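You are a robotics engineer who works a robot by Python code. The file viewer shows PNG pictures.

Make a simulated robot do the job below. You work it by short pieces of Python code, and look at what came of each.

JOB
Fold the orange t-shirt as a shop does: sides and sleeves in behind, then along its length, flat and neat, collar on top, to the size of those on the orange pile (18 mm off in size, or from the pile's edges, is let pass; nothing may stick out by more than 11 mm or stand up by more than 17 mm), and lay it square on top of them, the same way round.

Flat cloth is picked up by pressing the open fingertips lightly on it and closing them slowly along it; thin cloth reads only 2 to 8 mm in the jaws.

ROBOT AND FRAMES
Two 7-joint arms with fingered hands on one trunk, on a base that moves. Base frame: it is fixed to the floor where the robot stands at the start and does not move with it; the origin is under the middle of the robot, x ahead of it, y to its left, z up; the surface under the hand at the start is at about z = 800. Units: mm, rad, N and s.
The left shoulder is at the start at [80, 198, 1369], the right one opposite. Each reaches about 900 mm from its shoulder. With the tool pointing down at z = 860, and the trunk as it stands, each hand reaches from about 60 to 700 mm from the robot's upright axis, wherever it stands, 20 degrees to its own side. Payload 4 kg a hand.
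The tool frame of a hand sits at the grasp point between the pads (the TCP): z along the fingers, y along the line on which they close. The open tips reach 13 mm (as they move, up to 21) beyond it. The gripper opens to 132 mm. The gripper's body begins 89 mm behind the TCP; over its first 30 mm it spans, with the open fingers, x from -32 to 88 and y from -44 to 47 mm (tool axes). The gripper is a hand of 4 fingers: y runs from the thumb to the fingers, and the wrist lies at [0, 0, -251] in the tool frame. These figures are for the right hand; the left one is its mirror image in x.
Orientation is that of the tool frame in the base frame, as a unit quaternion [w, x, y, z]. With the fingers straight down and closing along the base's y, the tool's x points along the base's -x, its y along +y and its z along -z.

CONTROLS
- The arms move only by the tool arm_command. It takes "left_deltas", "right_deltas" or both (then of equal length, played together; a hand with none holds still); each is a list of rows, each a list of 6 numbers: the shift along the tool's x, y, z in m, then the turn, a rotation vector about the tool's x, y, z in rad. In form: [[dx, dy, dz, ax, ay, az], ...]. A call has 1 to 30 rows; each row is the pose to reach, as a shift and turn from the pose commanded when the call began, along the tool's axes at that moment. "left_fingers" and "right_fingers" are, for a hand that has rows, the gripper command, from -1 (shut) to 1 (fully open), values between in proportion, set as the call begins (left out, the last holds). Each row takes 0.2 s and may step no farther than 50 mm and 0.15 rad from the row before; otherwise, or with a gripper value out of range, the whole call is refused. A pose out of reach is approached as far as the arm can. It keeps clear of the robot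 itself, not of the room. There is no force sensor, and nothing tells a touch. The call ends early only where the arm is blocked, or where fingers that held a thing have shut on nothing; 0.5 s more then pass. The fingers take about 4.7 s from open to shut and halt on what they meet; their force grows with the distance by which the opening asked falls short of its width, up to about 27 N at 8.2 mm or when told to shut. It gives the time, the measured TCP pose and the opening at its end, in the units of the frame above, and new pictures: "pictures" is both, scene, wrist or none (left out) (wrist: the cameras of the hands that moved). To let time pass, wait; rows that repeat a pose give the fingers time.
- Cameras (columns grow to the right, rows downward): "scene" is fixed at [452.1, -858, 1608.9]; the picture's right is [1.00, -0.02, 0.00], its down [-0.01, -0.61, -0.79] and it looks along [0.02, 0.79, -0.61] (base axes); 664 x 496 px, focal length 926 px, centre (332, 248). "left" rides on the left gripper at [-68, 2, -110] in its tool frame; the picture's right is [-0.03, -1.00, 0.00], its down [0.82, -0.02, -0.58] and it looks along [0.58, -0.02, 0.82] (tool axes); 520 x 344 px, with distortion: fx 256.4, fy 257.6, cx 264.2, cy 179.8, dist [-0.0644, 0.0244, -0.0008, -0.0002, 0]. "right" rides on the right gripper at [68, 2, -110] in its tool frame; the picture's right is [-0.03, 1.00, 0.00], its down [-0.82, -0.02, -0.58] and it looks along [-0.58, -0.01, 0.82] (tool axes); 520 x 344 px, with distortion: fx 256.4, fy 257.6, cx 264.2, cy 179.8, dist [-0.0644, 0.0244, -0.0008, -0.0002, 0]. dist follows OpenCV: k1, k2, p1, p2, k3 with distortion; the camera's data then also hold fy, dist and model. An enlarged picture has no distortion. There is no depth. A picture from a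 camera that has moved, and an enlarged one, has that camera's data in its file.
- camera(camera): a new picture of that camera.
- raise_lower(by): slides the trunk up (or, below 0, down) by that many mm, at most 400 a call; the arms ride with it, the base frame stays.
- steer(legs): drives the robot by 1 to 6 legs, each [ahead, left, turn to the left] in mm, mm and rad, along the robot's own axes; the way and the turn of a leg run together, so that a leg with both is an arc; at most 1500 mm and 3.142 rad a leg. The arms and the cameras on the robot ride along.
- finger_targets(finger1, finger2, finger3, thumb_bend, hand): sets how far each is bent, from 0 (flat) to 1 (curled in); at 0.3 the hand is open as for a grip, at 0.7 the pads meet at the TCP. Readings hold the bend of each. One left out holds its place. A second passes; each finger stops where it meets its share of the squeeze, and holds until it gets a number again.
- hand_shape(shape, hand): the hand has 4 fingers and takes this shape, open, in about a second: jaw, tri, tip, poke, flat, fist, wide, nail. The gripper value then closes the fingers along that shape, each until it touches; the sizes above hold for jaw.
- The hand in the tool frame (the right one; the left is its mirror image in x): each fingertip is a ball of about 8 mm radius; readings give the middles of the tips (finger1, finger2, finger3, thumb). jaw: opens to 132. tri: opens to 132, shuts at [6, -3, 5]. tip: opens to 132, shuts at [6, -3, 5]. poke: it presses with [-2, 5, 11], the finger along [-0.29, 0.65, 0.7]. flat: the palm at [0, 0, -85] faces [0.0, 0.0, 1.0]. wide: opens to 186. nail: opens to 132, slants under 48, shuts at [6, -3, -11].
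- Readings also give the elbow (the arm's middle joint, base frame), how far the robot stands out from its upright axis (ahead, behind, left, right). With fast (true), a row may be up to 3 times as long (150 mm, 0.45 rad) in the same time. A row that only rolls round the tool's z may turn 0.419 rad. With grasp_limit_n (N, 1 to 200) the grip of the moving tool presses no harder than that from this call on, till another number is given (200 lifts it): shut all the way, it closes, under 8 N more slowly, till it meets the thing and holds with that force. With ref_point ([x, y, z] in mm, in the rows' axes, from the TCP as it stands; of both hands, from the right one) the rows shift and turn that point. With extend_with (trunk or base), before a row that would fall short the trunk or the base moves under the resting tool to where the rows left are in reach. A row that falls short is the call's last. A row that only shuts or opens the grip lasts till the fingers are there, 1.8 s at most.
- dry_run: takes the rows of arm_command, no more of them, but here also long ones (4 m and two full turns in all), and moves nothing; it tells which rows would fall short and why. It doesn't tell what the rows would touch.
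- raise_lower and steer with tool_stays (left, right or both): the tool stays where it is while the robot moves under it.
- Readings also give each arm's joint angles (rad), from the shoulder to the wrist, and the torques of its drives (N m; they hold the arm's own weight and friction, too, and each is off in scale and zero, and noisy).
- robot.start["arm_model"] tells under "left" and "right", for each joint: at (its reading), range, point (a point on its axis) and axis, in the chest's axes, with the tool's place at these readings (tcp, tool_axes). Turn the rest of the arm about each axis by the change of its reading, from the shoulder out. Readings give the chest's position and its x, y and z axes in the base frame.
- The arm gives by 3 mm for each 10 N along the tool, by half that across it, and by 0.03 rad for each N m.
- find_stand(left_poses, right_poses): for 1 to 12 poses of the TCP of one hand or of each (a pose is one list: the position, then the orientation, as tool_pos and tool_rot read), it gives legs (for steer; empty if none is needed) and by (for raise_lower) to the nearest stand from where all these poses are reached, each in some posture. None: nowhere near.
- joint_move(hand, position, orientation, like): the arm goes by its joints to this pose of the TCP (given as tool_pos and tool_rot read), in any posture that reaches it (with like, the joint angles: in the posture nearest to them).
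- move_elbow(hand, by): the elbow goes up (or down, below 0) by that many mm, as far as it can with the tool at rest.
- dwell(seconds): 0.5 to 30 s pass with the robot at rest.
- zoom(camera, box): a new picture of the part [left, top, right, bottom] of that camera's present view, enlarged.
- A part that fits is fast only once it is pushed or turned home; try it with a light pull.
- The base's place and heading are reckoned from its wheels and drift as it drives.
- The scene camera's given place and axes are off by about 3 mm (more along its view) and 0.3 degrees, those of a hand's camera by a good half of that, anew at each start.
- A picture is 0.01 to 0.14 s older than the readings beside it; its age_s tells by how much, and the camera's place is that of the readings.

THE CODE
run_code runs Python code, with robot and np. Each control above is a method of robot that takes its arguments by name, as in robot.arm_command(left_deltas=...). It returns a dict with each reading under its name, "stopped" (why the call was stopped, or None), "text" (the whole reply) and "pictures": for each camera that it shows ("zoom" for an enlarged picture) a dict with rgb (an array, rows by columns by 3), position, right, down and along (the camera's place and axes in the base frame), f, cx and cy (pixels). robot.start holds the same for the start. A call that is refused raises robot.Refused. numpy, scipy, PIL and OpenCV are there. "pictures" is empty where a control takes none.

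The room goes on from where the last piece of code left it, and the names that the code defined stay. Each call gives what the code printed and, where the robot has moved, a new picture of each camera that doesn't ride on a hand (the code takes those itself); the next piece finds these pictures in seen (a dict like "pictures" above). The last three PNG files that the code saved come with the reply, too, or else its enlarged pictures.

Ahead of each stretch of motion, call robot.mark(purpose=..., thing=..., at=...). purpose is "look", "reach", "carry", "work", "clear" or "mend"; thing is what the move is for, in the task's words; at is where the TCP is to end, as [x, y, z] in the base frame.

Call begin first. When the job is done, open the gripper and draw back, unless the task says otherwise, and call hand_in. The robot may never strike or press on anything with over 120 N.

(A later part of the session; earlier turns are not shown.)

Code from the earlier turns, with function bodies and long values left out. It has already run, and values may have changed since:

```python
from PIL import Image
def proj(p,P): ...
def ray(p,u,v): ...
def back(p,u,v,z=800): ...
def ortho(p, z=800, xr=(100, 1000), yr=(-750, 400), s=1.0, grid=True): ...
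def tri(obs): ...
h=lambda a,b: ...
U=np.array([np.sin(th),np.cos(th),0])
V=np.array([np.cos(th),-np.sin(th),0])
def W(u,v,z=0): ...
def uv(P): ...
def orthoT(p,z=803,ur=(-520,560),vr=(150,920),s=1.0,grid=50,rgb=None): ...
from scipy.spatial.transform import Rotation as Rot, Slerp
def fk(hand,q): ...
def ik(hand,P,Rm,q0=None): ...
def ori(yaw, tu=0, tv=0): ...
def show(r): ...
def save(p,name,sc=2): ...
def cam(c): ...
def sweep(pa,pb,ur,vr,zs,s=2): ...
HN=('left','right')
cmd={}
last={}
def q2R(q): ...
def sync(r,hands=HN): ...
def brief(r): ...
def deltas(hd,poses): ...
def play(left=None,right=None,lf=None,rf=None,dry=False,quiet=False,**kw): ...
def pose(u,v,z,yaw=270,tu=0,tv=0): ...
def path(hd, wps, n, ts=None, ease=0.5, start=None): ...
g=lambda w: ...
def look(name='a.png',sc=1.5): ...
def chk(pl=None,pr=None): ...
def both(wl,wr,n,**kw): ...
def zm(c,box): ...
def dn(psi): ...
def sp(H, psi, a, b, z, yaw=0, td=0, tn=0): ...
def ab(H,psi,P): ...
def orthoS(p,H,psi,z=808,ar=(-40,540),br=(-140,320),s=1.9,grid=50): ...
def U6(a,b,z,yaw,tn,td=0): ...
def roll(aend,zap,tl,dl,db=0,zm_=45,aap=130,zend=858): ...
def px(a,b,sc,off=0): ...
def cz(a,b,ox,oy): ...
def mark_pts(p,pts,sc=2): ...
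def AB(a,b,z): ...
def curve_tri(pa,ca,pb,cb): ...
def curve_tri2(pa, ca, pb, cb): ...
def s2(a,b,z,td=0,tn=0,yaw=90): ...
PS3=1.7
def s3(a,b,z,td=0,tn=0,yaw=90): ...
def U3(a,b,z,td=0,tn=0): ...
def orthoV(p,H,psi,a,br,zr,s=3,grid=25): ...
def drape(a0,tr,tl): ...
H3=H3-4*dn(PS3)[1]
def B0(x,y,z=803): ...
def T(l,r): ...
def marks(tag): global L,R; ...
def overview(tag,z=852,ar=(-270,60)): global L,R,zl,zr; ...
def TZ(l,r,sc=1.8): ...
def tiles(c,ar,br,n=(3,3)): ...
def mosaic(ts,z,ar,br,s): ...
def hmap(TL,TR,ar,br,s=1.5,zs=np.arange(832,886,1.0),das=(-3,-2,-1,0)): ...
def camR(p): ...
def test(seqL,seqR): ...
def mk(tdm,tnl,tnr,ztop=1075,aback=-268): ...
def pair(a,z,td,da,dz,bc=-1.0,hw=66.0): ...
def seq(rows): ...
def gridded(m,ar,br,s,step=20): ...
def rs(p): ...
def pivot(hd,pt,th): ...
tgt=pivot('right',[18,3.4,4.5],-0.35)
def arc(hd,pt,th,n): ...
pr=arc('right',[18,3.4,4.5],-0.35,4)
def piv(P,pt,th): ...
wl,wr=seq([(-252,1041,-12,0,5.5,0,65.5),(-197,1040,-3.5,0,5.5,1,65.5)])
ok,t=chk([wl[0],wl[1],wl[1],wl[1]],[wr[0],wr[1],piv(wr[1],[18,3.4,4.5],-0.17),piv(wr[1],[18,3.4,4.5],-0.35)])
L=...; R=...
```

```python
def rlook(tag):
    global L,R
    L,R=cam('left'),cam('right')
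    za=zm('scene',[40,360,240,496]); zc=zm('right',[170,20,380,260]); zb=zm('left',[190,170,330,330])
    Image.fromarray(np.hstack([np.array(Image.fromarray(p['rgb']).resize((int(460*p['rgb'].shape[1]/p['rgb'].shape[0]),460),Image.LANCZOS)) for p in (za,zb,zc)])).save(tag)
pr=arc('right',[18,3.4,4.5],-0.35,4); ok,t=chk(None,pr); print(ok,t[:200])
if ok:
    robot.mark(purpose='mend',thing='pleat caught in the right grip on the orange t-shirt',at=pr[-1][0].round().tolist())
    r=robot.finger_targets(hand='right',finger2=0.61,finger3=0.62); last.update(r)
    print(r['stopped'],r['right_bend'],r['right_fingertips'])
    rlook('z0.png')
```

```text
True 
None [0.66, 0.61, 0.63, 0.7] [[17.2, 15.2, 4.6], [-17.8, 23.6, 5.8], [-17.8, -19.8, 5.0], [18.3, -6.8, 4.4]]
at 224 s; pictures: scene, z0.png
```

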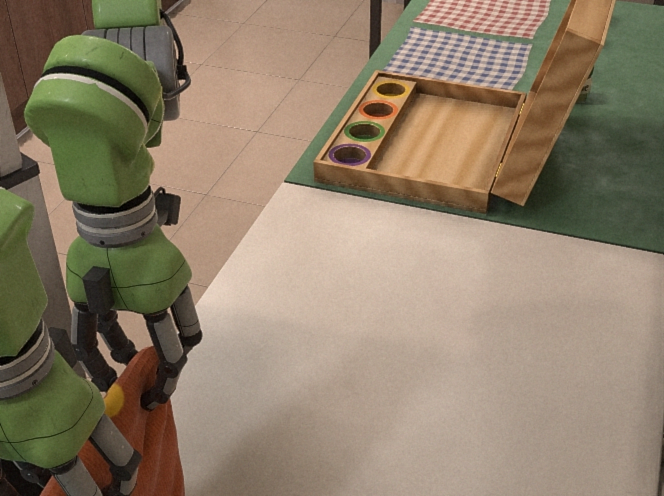

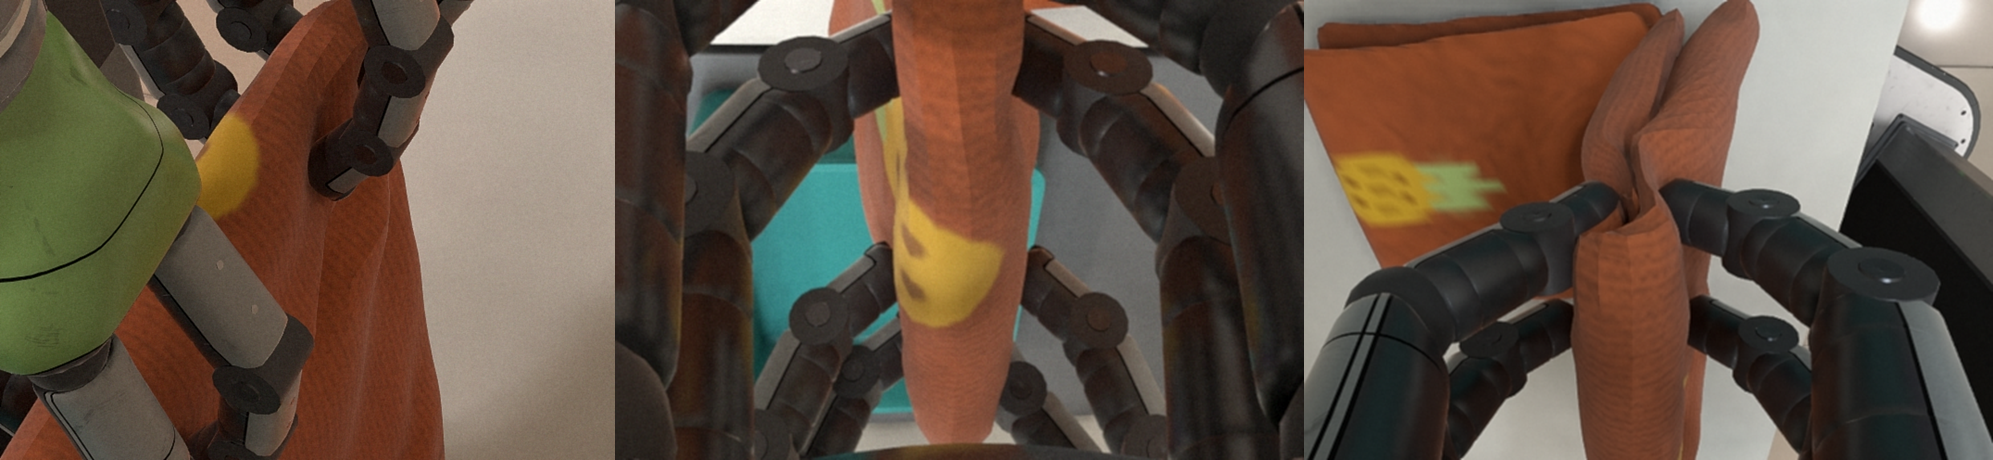

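```python
r=play(None,pr)
rlook('z0.png')
r=robot.finger_targets(hand='right',finger2=0.76,finger3=0.76); last.update(r)
print(r['stopped'],r['right_bend'],r['right_fingertips'])
rlook('z1.png')
```

```text
t 224.9 stopped None chest [64.3, -36.6, 1397.2]
left uvz [-173.3  390.2 1042.5] err [-0.9 -0.9 -0.3] rot [-0.001 -0.002  0.002] w 0.0 tips [[-18.1, 14.6, 4.8], [17.6, 12.6, 4.9], [18.0, -8.0, 6.2], [-18.1, -4.6, 6.3]] 
   q [-0.7, -0.623, 1.44, 1.278, 1.99, 2.669, -0.005] tq [0.65, 6.12, 12.67, 6.09, -0.09, 0.0, -0.04]
right uvz [-306.9  393.5 1042. ] err [-0.7 -1.2 -1. ] rot [-0.004  0.002 -0.006] w 7.1 tips [[18.3, 16.0, 4.1], [-17.8, 23.6, 5.8], [-17.6, -21.2, 4.9], [18.3, -6.8, 4.4]] 
   q [0.129, -0.62, 1.6, 0.96, 2.257, 2.882, -1.696] tq [0.03, 7.86, 13.82, 6.99, 0.43, 0.21, -0.03]
None [0.66, 0.66, 0.68, 0.7] [[18.3, 16.0, 4.1], [-17.7, 14.8, 3.2], [-17.8, -11.4, 2.4], [18.3, -6.8, 4.4]]
at 227 s; pictures: scene, z0.png, z1.png
```

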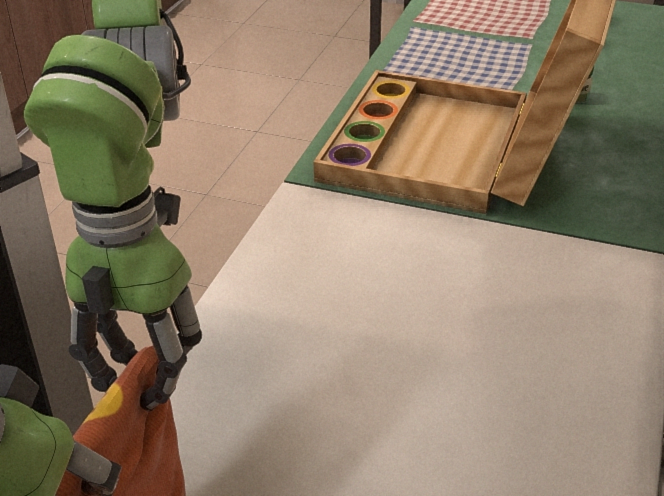

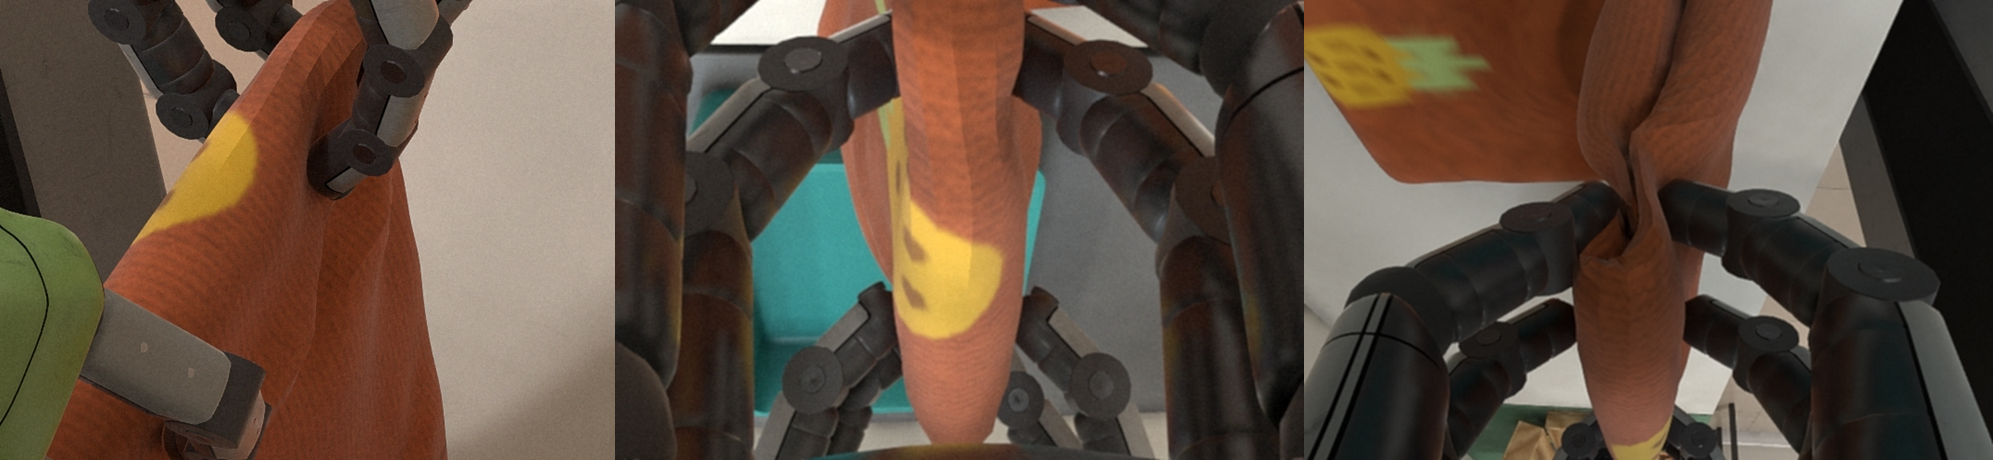

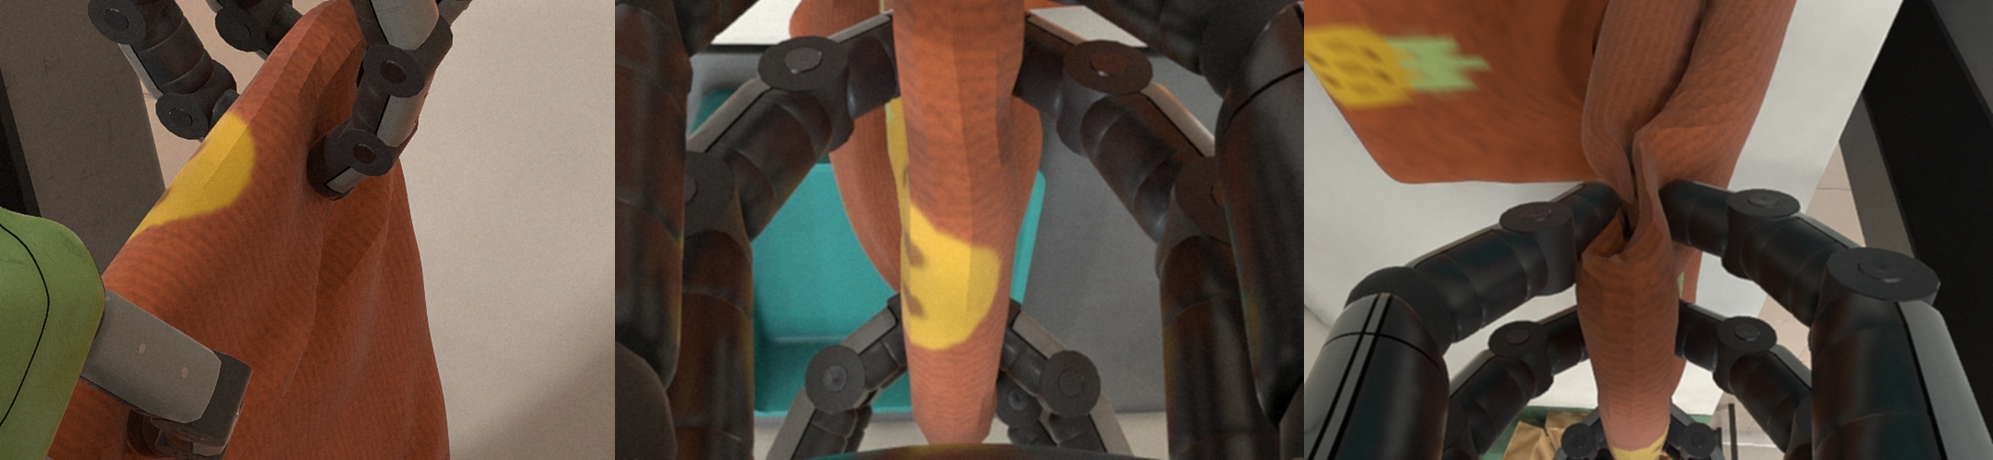

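```python
L,R=look('c18.png')
zc=zm('right',[215,70,325,200]); zd=zm('right',[200,0,360,110])
Image.fromarray(np.hstack([np.array(Image.fromarray(p['rgb']).resize((930,620),Image.LANCZOS)) for p in (zc,zd)])).save('z.png')
print(ab(H3,PS3,R['position']))
```

```text
[-204.5  177.  1115.8]
at 228 s; pictures: c18.png, z.png
```

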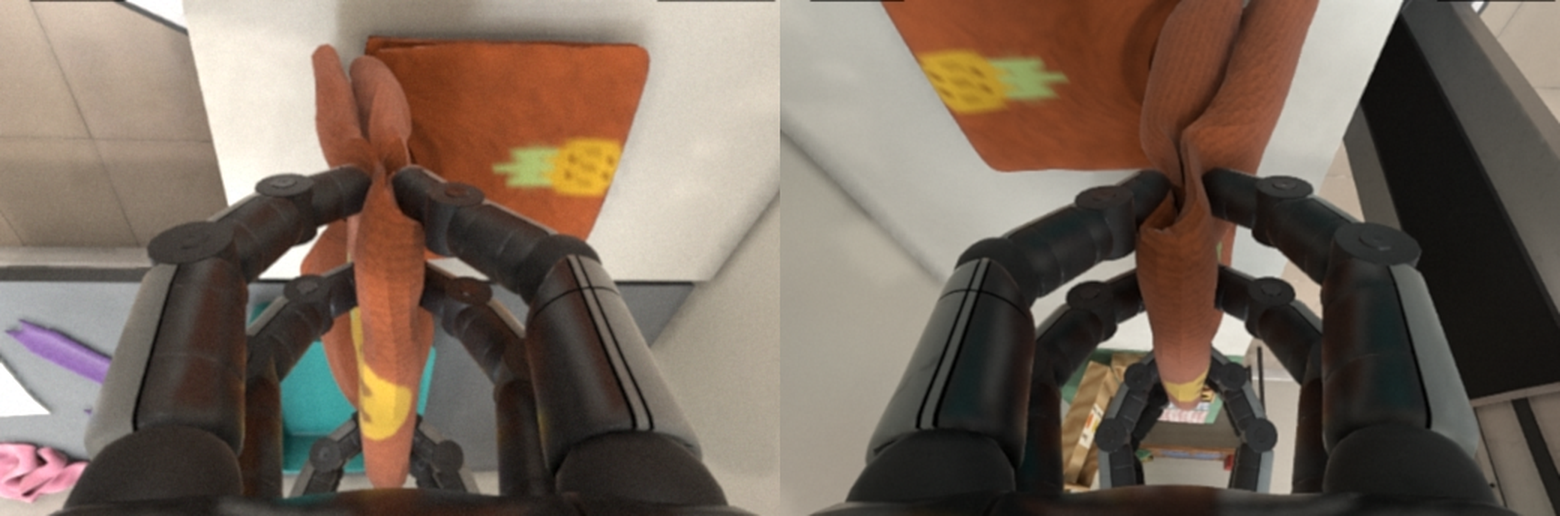

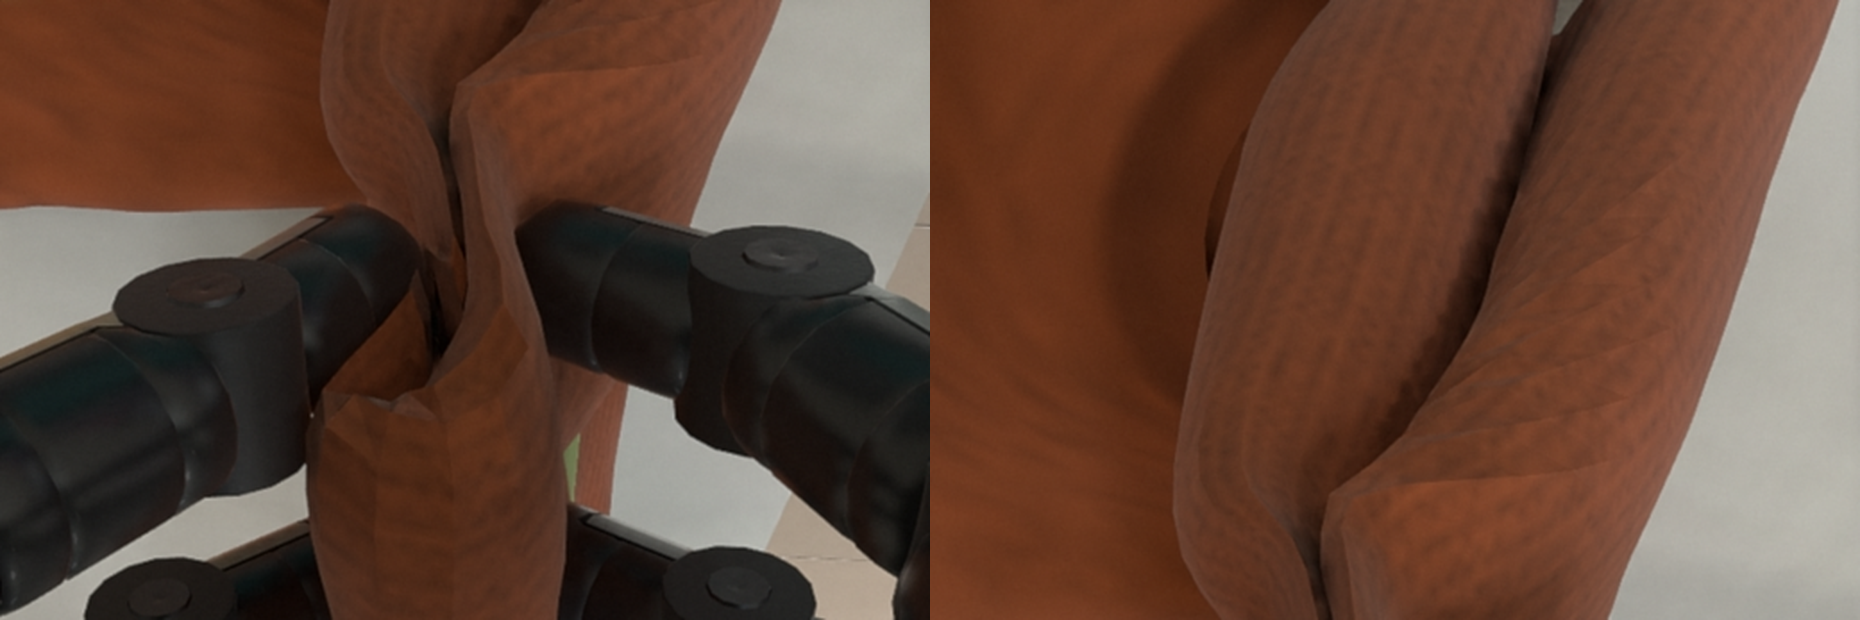

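```python
r=robot.finger_targets(hand='right',finger1=0.60,thumb_bend=0.61); last.update(r)
print(r['stopped'],r['right_bend'],r['right_fingertips'])
L,R=look('c19.png')
zc=zm('right',[215,70,325,200]); za=zm('scene',[40,360,240,496])
Image.fromarray(np.hstack([np.array(Image.fromarray(p['rgb']).resize((930,620),Image.LANCZOS)) for p in (zc,za)])).save('z.png')
```

```text
None [0.6, 0.67, 0.69, 0.61] [[17.4, 24.1, 5.8], [-17.7, 14.8, 3.2], [-17.9, -10.5, 2.6], [18.3, -22.3, 4.7]]
at 229 s; pictures: scene, c19.png, z.png
```

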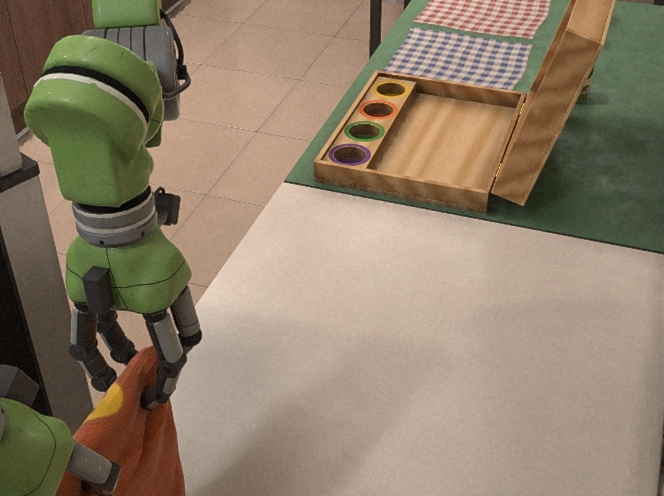

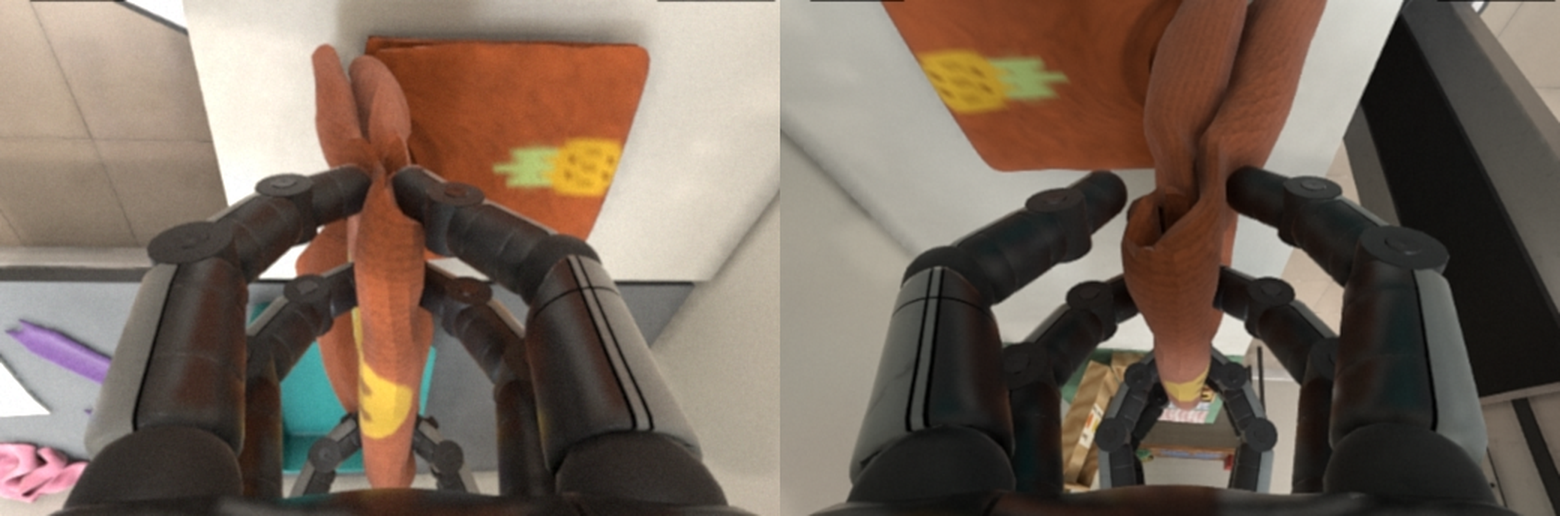

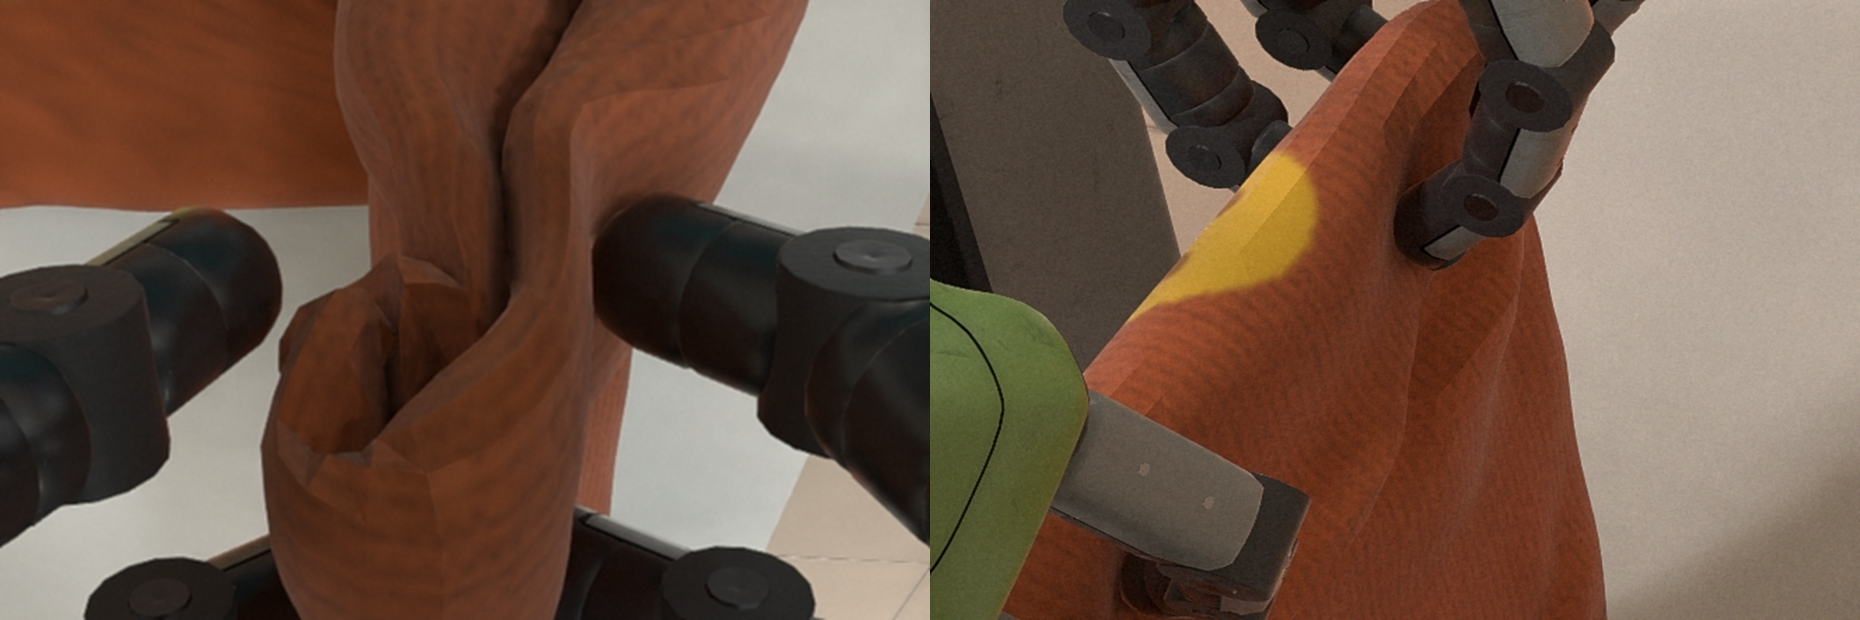

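```python
def rotw(P,axis,deg,pt=(0,0,5)):
    P_,R_=P; d,n=dn(PS3); ax={'a':d[0]*U+d[1]*V,'b':n[0]*U+n[1]*V}[axis]
    Rn=Rot.from_rotvec(ax*np.radians(deg)).as_matrix()@R_; pt=np.array(pt,float); return (P_+R_@pt-Rn@pt,Rn)
def wrist(P): return ab(H3,PS3,P[0]-251*P[1][:,2])
print(wrist(cmd['left']),wrist(rotw(cmd['left'],'a',10)),wrist(rotw(cmd['left'],'b',10)))
for th,tl,tdl,tdr in ((0.55,0,0,0),(0.62,0,0,0),(0.62,6,0,0),(0.62,10,0,0),(0.62,14,0,0),(0.62,0,10,0),(0.62,6,10,0)):
    sg=1 if wrist(rotw(cmd['left'],'a',10))[1]<wrist(cmd['left'])[1] else -1
    sd=1 if wrist(rotw(cmd['left'],'b',10))[0]<wrist(cmd['left'])[0] else -1
    pr=[piv(cmd['right'],[-18,2,3],th*x) for x in (.33,.66,1)]
    pl=[rotw(rotw(cmd['left'],'a',sg*tl*x),'b',sd*tdl*x) for x in (.5,1,1)]
    ok,t=chk(pl,pr); print(th,tl,tdl,ok,wrist(pl[-1]),wrist(pr[-1]),t[:150])
```

```text
[-212.3  -82.  1292.7] [-212.3  -37.5 1291.9] [-256.3  -82.  1286.1]
0.55 0 0 True [-212.3  -82.  1292.7] [-213.1   32.1 1300.7] 
0.62 0 0 True [-212.3  -82.  1292.7] [-212.9   14.4 1298.7] 
0.62 6 0 True [-212.3 -108.5 1289.4] [-212.9   14.4 1298.7] 
0.62 10 0 True [-212.3 -126.  1285.7] [-212.9   14.4 1298.7] 
0.62 14 0 True [-212.3 -143.1 1280.8] [-212.9   14.4 1298.7] 
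0.62 0 10 True [-256.3  -82.  1286.1] [-212.9   14.4 1298.7] 
0.62 6 10 True [-255.8 -108.5 1282.9] [-212.9   14.4 1298.7]
at 229 s; pictures: scene
```

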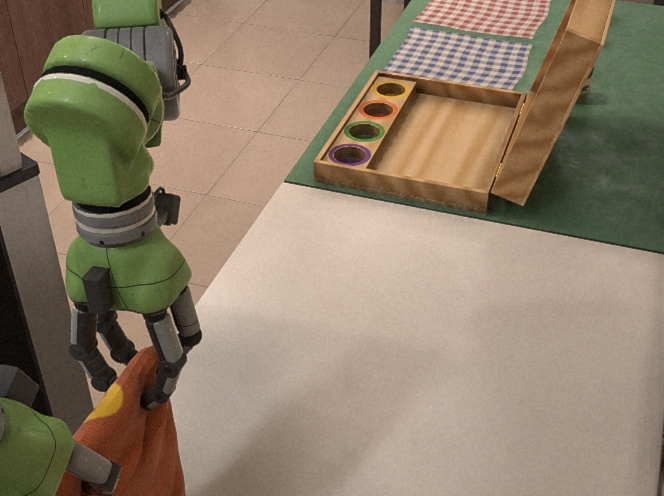

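```python
left_neutral=cmd['left']
s=np.arange(1,7)/6; s=.6*s+.4*(.5-.5*np.cos(np.pi*s))
pr=[piv(cmd['right'],[-18,2,3],0.62*x) for x in s]
pl=[rotw(cmd['left'],'a',-10*x) for x in s]
print(wrist(pl[-1]),wrist(pr[-1])); ok,t=chk(pl,pr); print(ok,t[:200])
if ok:
    robot.mark(purpose='mend',thing='pleat caught in the right grip on the orange t-shirt',at=pr[-1][0].round().tolist())
    r=robot.finger_targets(hand='right',finger1=0.55,thumb_bend=0.58); last.update(r); print(r['right_fingertips'])
    r=play(pl,pr)
    L,R=look('c20.png')
    zc=zm('right',[205,70,335,220]); za=zm('left',[210,210,320,335])
    Image.fromarray(np.hstack([np.array(Image.fromarray(p['rgb']).resize((930,620),Image.LANCZOS)) for p in (za,zc)])).save('z.png')
```

```text
[-212.3 -126.  1285.7] [-212.9   14.4 1298.7]
True 
[[18.1, 31.2, 5.0], [-17.7, 14.8, 3.2], [-17.9, -10.5, 2.6], [19.2, -29.2, 5.0]]
t 232.1 stopped None chest [64.3, -35.7, 1397.2]
left uvz [-171.7  390.5 1042.8] err [-0.2 -0.6  0.2] rot [-0.001  0.001  0.001] w 0.0 tips [[-18.1, 14.6, 4.8], [17.6, 12.6, 4.9], [18.0, -8.0, 6.2], [-18.1, -4.6, 6.3]] 
   q [-0.635, -0.644, 1.225, 1.595, 2.218, 2.506, 0.11] tq [0.89, 4.98, 11.44, 6.38, 0.01, -0.08, 0.0]
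right uvz [-306.1  393.2 1053.6] err [-0.6 -0.8 -0.5] rot [-0.006 -0.001 -0.001] w 47.0 tips [[18.1, 31.2, 5.0], [-17.7, 14.8, 3.2], [-17.9, -10.5, 2.6], [19.2, -29.2, 5.0]] 
   q [-0.307, -0.773, 1.527, 1.333, 1.824, 2.63, -1.302] tq [0.51, 5.6, 12.22, 6.64, -0.45, -0.53, 0.05]
at 232 s; pictures: scene, c20.png, z.png
```

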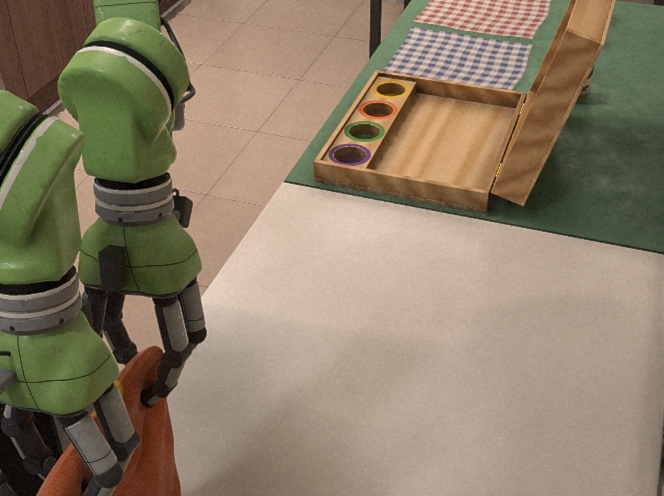

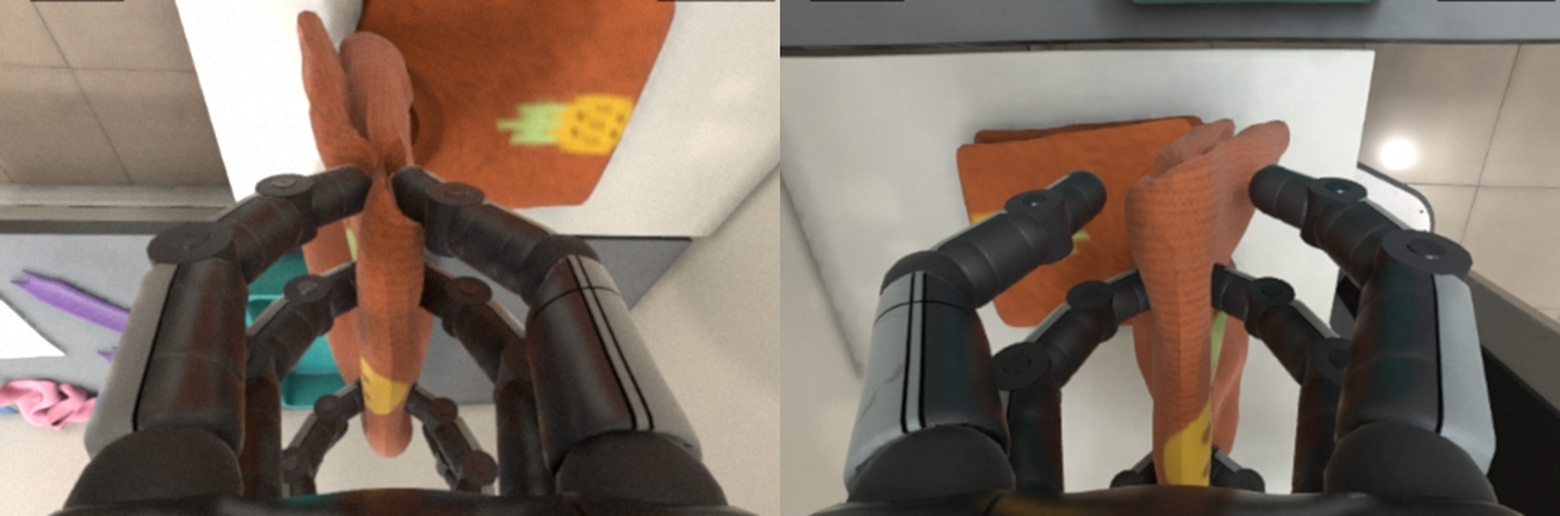

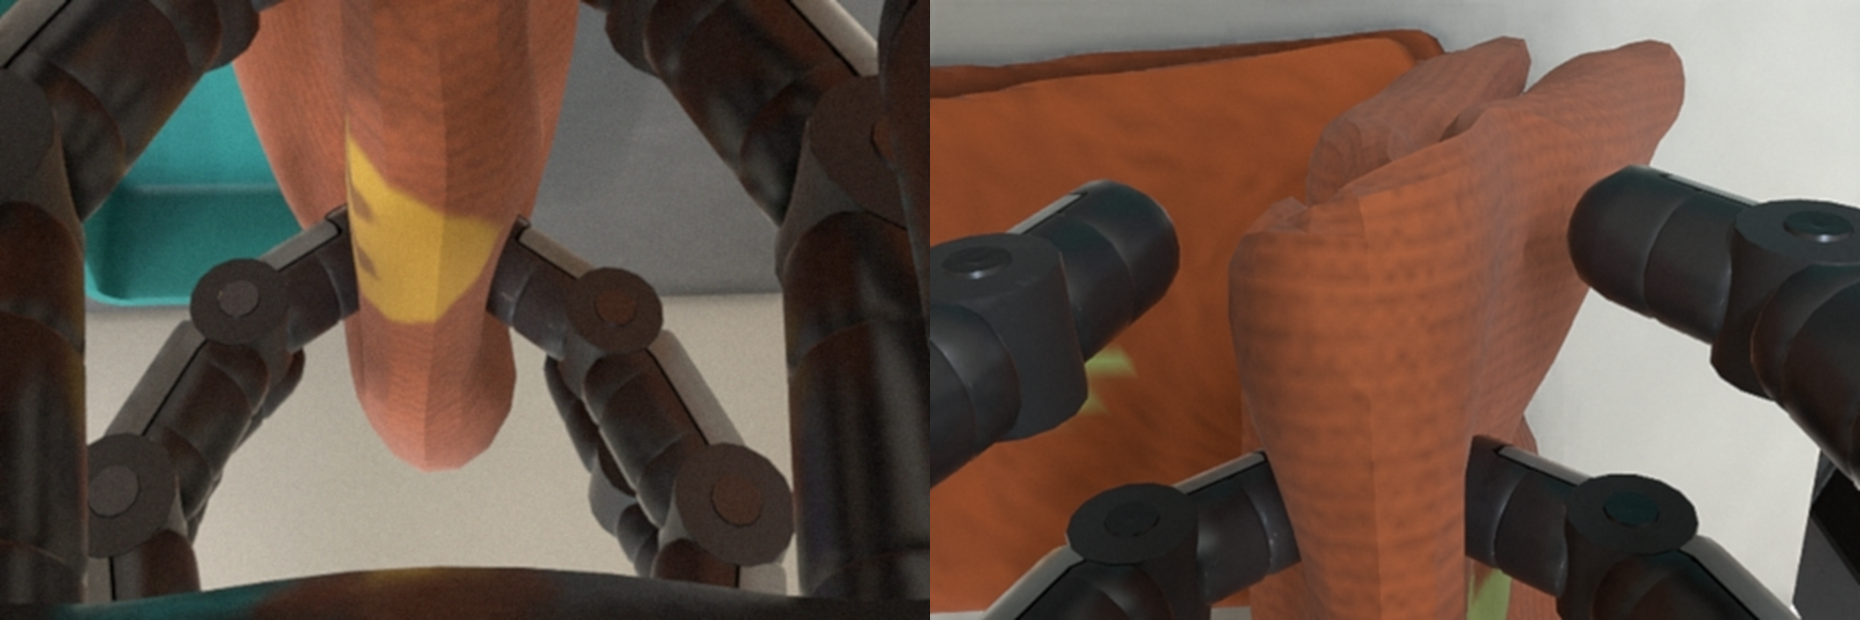

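```python
k=930/520
X,res=tri([(za,px(435,470,k)),(zc,px(1360,232,k,520))]); print('apex corner',ab(H3,PS3,X),res)
Pt=np.array(last['right_tool_pos']); Rt=q2R(last['right_tool_rot'])
print([ab(H3,PS3,Pt+Rt@np.array(t)) for t in last['right_fingertips']])
Pt=np.array(last['left_tool_pos']); Rt=q2R(last['left_tool_rot'])
print([ab(H3,PS3,Pt+Rt@np.array(t)) for t in last['left_fingertips']])
save(zm('scene',[20,380,200,496]),'zs.png',1.8)
for z in (825,845,865,885): print(z,'R hem',ab(H3,PS3,back(zc,*px(1510,38,k,520),z)),'R shoulder',ab(H3,PS3,back(zc,*px(1660,42,k,520),z)))
```

```text
apex corner [-198.1   93.2 1067.1] [0. 0.]
[array([-229.9,   87.9, 1050.6]), array([-213.1,   52.6, 1045.7]), array([-187.9,   52.3, 1047.9]), array([-169.7,   89.1, 1054.9])]
[array([-211.8,  -81.4, 1032.9]), array([-209.9,  -46.8, 1041.5]), array([-189.2,  -46.3, 1041.6]), array([-192.5,  -81.3, 1032.6])]
825 R hem [-225.4  105.2  825. ] R shoulder [-270.9  102.8  825. ]
845 R hem [-224.4  105.7  845. ] R shoulder [-267.3  103.5  845. ]
865 R hem [-223.3  106.2  865. ] R shoulder [-263.6  104.1  865. ]
885 R hem [-222.3  106.7  885. ] R shoulder [-260.   104.7  885. ]
at 232 s; pictures: zs.png
```

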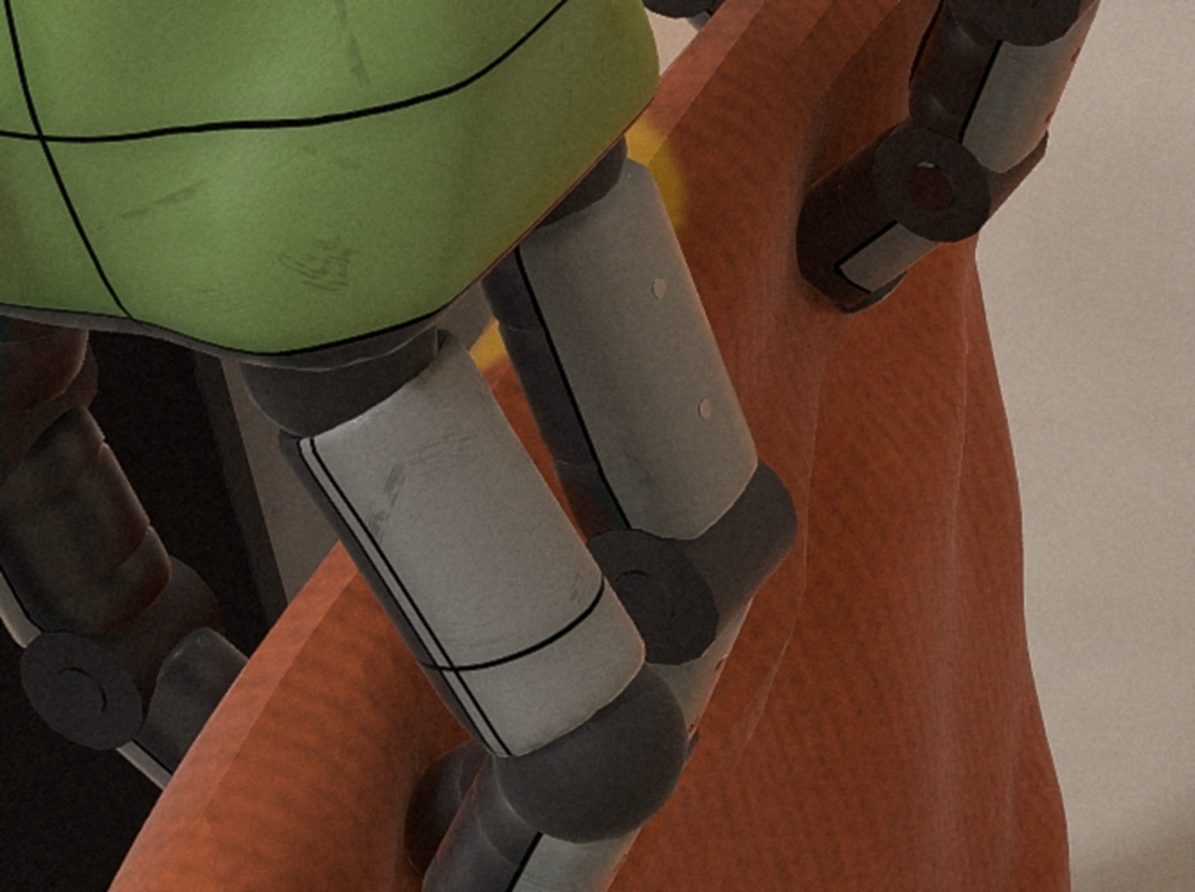

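```python
r=robot.finger_targets(hand='right',finger1=0.76,thumb_bend=0.76); last.update(r)
print(r['stopped'],r['right_bend'],r['right_fingertips'], r['right_fingertips'][0][1]-r['right_fingertips'][3][1]-16)
L,R=look('c21.png')
zc=zm('right',[205,70,335,220]); za=zm('left',[210,210,320,335])
Image.fromarray(np.hstack([np.array(Image.fromarray(p['rgb']).resize((930,620),Image.LANCZOS)) for p in (za,zc)])).save('z.png')
```

```text
None [0.65, 0.66, 0.69, 0.71] [[18.2, 18.1, 3.8], [-17.7, 14.8, 3.2], [-17.9, -10.5, 2.6], [18.1, -3.8, 2.2]] 5.900000000000002
at 235 s; pictures: scene, c21.png, z.png
```

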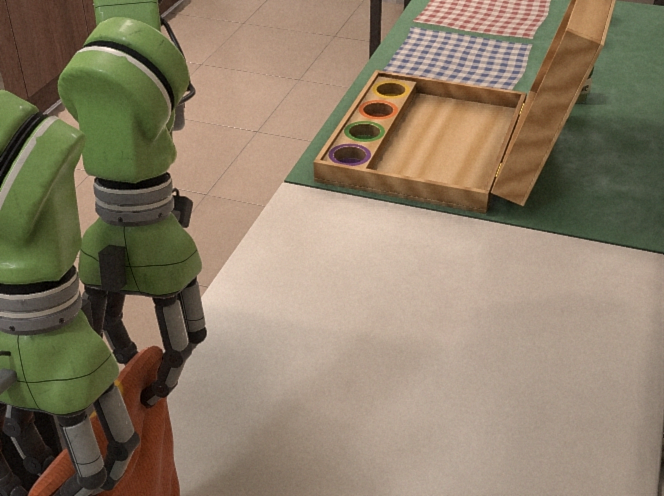

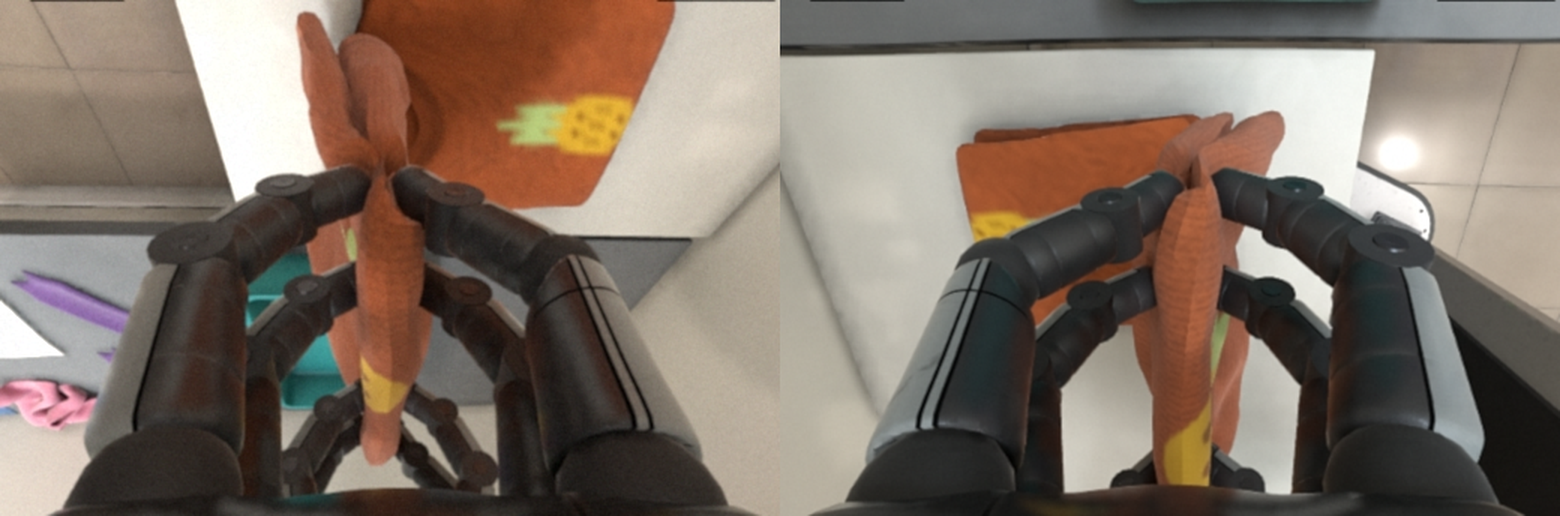

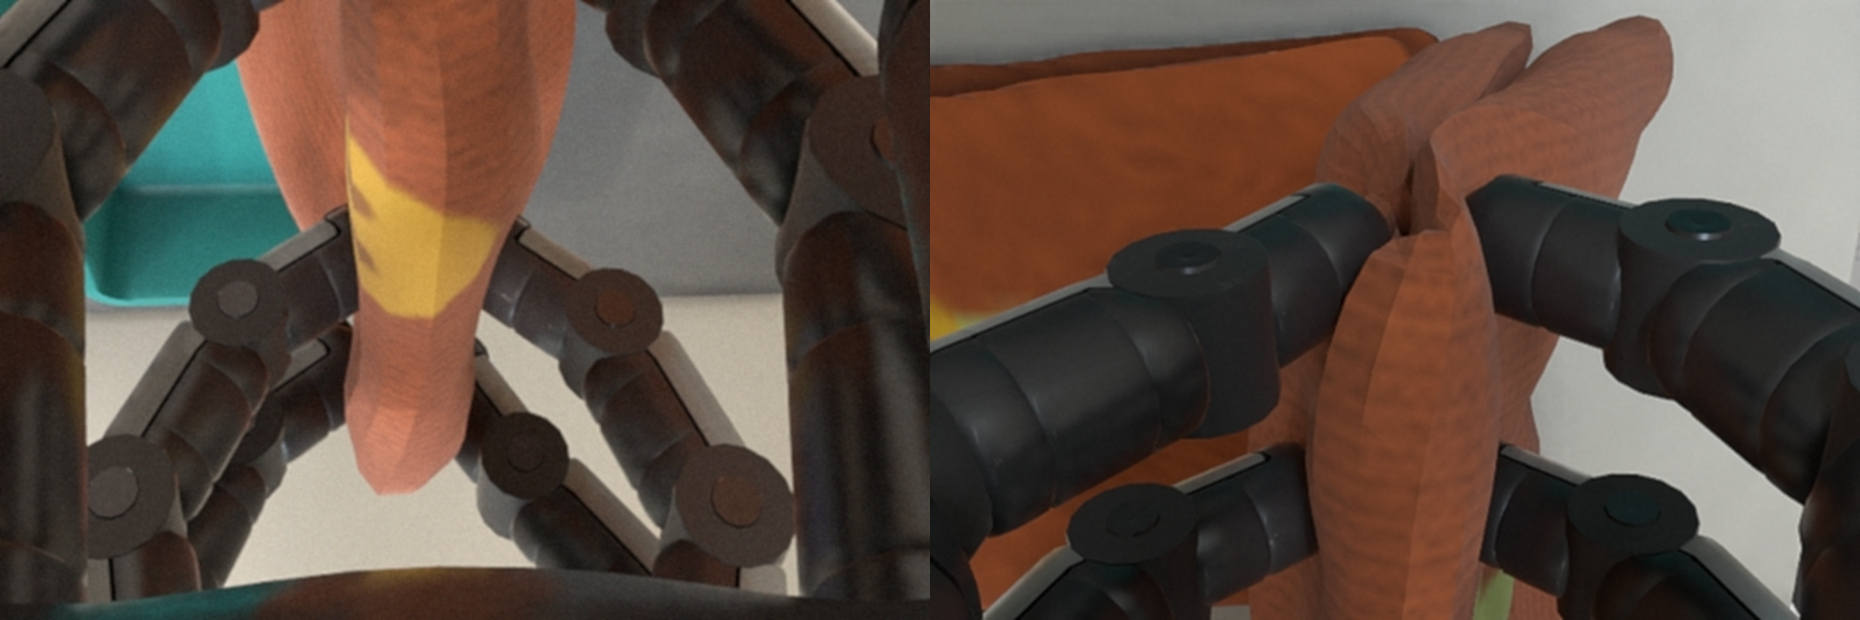

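```python
s=np.arange(1,5)/4; s=.6*s+.4*(.5-.5*np.cos(np.pi*s))
pr=[piv(cmd['right'],[18,7,3],-0.27*x) for x in s]
pl=[rotw(cmd['left'],'a',10*x) for x in s]
ok,t=chk(pl,pr); print(ok,t[:200],wrist(pl[-1]),wrist(pr[-1]))
robot.mark(purpose='mend',thing='pleat caught in the right grip on the orange t-shirt',at=pr[-1][0].round().tolist())
r=robot.finger_targets(hand='right',finger2=0.55,finger3=0.57); last.update(r); print(r['right_bend'],r['right_fingertips'])
def rl2(tag):
    global L,R
    L,R=look(tag+'.png')
    zc=zm('right',[190,60,350,260]); za=zm('left',[200,170,330,335]); zs=zm('scene',[20,360,220,496])
    Image.fromarray(np.hstack([np.array(Image.fromarray(p['rgb']).resize((690,470),Image.LANCZOS)) for p in (zs,za,zc)])).save(tag+'z.png')
rl2('c22')
```

```text
True  [-212.3  -82.  1292.7] [-213.6   82.2 1309.2]
[0.65, 0.55, 0.57, 0.71] [[18.2, 18.1, 3.8], [-18.4, 32.0, 4.4], [-17.3, -29.1, 5.0], [17.6, -3.4, 1.5]]
at 238 s; pictures: scene, c22.png
```

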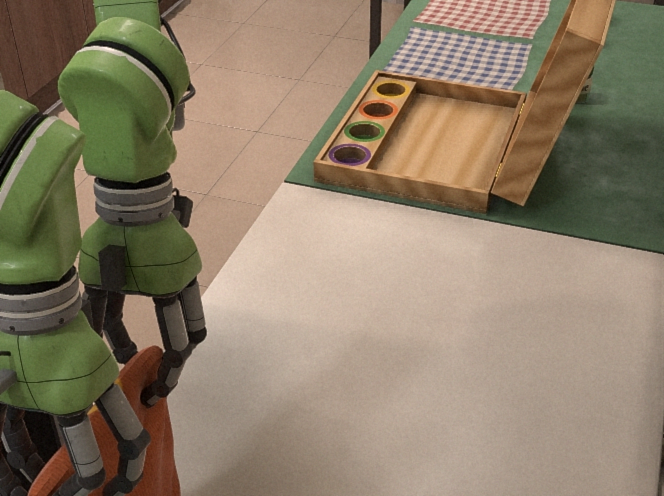

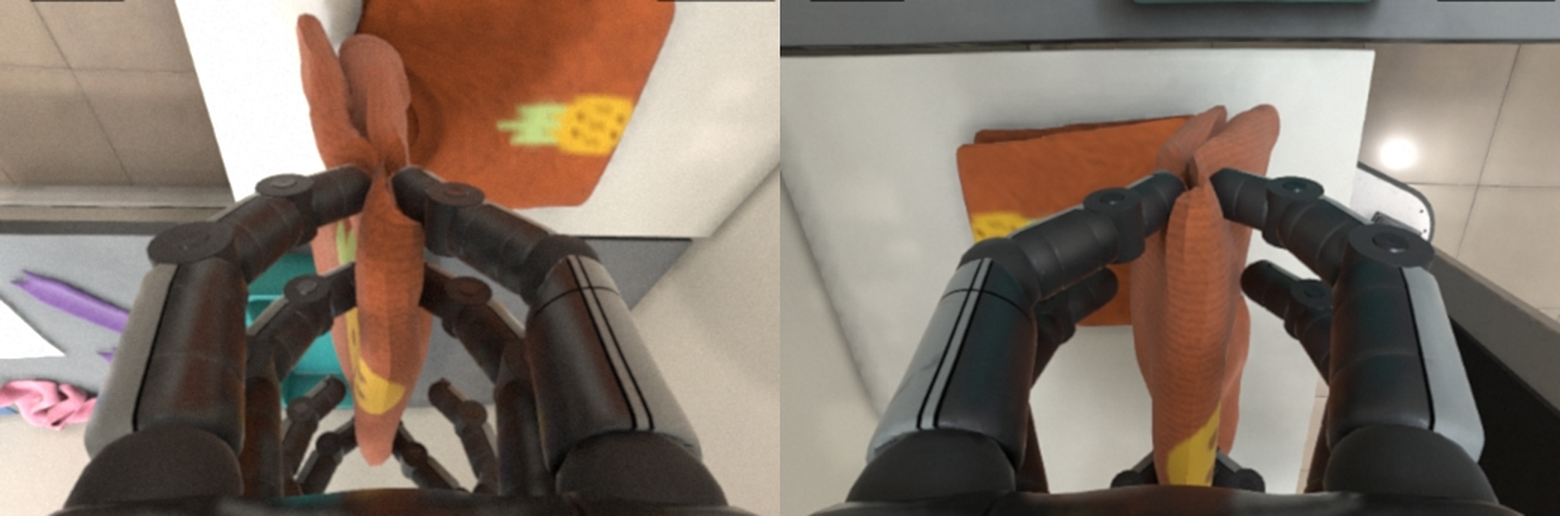

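```python
r=play(pl,pr)
L,R=look('c23.png')
zc=zm('right',[190,10,370,260]); zs=zm('scene',[40,360,240,496])
Image.fromarray(np.hstack([np.array(Image.fromarray(p['rgb']).resize((930,620),Image.LANCZOS)) for p in (zs,zc)])).save('z.png')
for hd in HN: print(hd, ab(H3,PS3,np.array(last[hd+'_tool_pos'])), ab(H3,PS3,cmd[hd][0]))
```

```text
t 239.8 stopped None chest [64.2, -36.2, 1397.2]
left uvz [-172.9  390.3 1042.8] err [-0.6 -0.8  0. ] rot [-0.001 -0.002  0.001] w 0.0 tips [[-18.1, 14.6, 4.8], [17.6, 12.6, 4.9], [18.0, -8.0, 6.2], [-18.1, -4.6, 6.3]] 
   q [-0.698, -0.62, 1.435, 1.283, 1.986, 2.676, -0.014] tq [0.91, 6.24, 12.13, 6.39, 0.04, -0.11, 0.02]
right uvz [-307.1  392.9 1058.6] err [-1.2 -0.7 -0.4] rot [-0.005  0.001 -0.003] w 5.5 tips [[18.2, 18.1, 3.8], [-17.4, 33.3, 5.7], [-18.3, -30.4, 4.4], [17.6, -3.4, 1.5]] 
   q [-0.093, -0.745, 1.611, 1.213, 2.021, 2.759, -1.494] tq [-0.35, 5.65, 13.08, 7.44, -0.14, -0.2, 0.04]
left [-197.8  -64.  1042.8] [-197.   -64.5 1042.8]
right [-199.1   70.3 1058.6] [-198.3   69.  1059. ]
at 240 s; pictures: scene, c23.png, z.png
```

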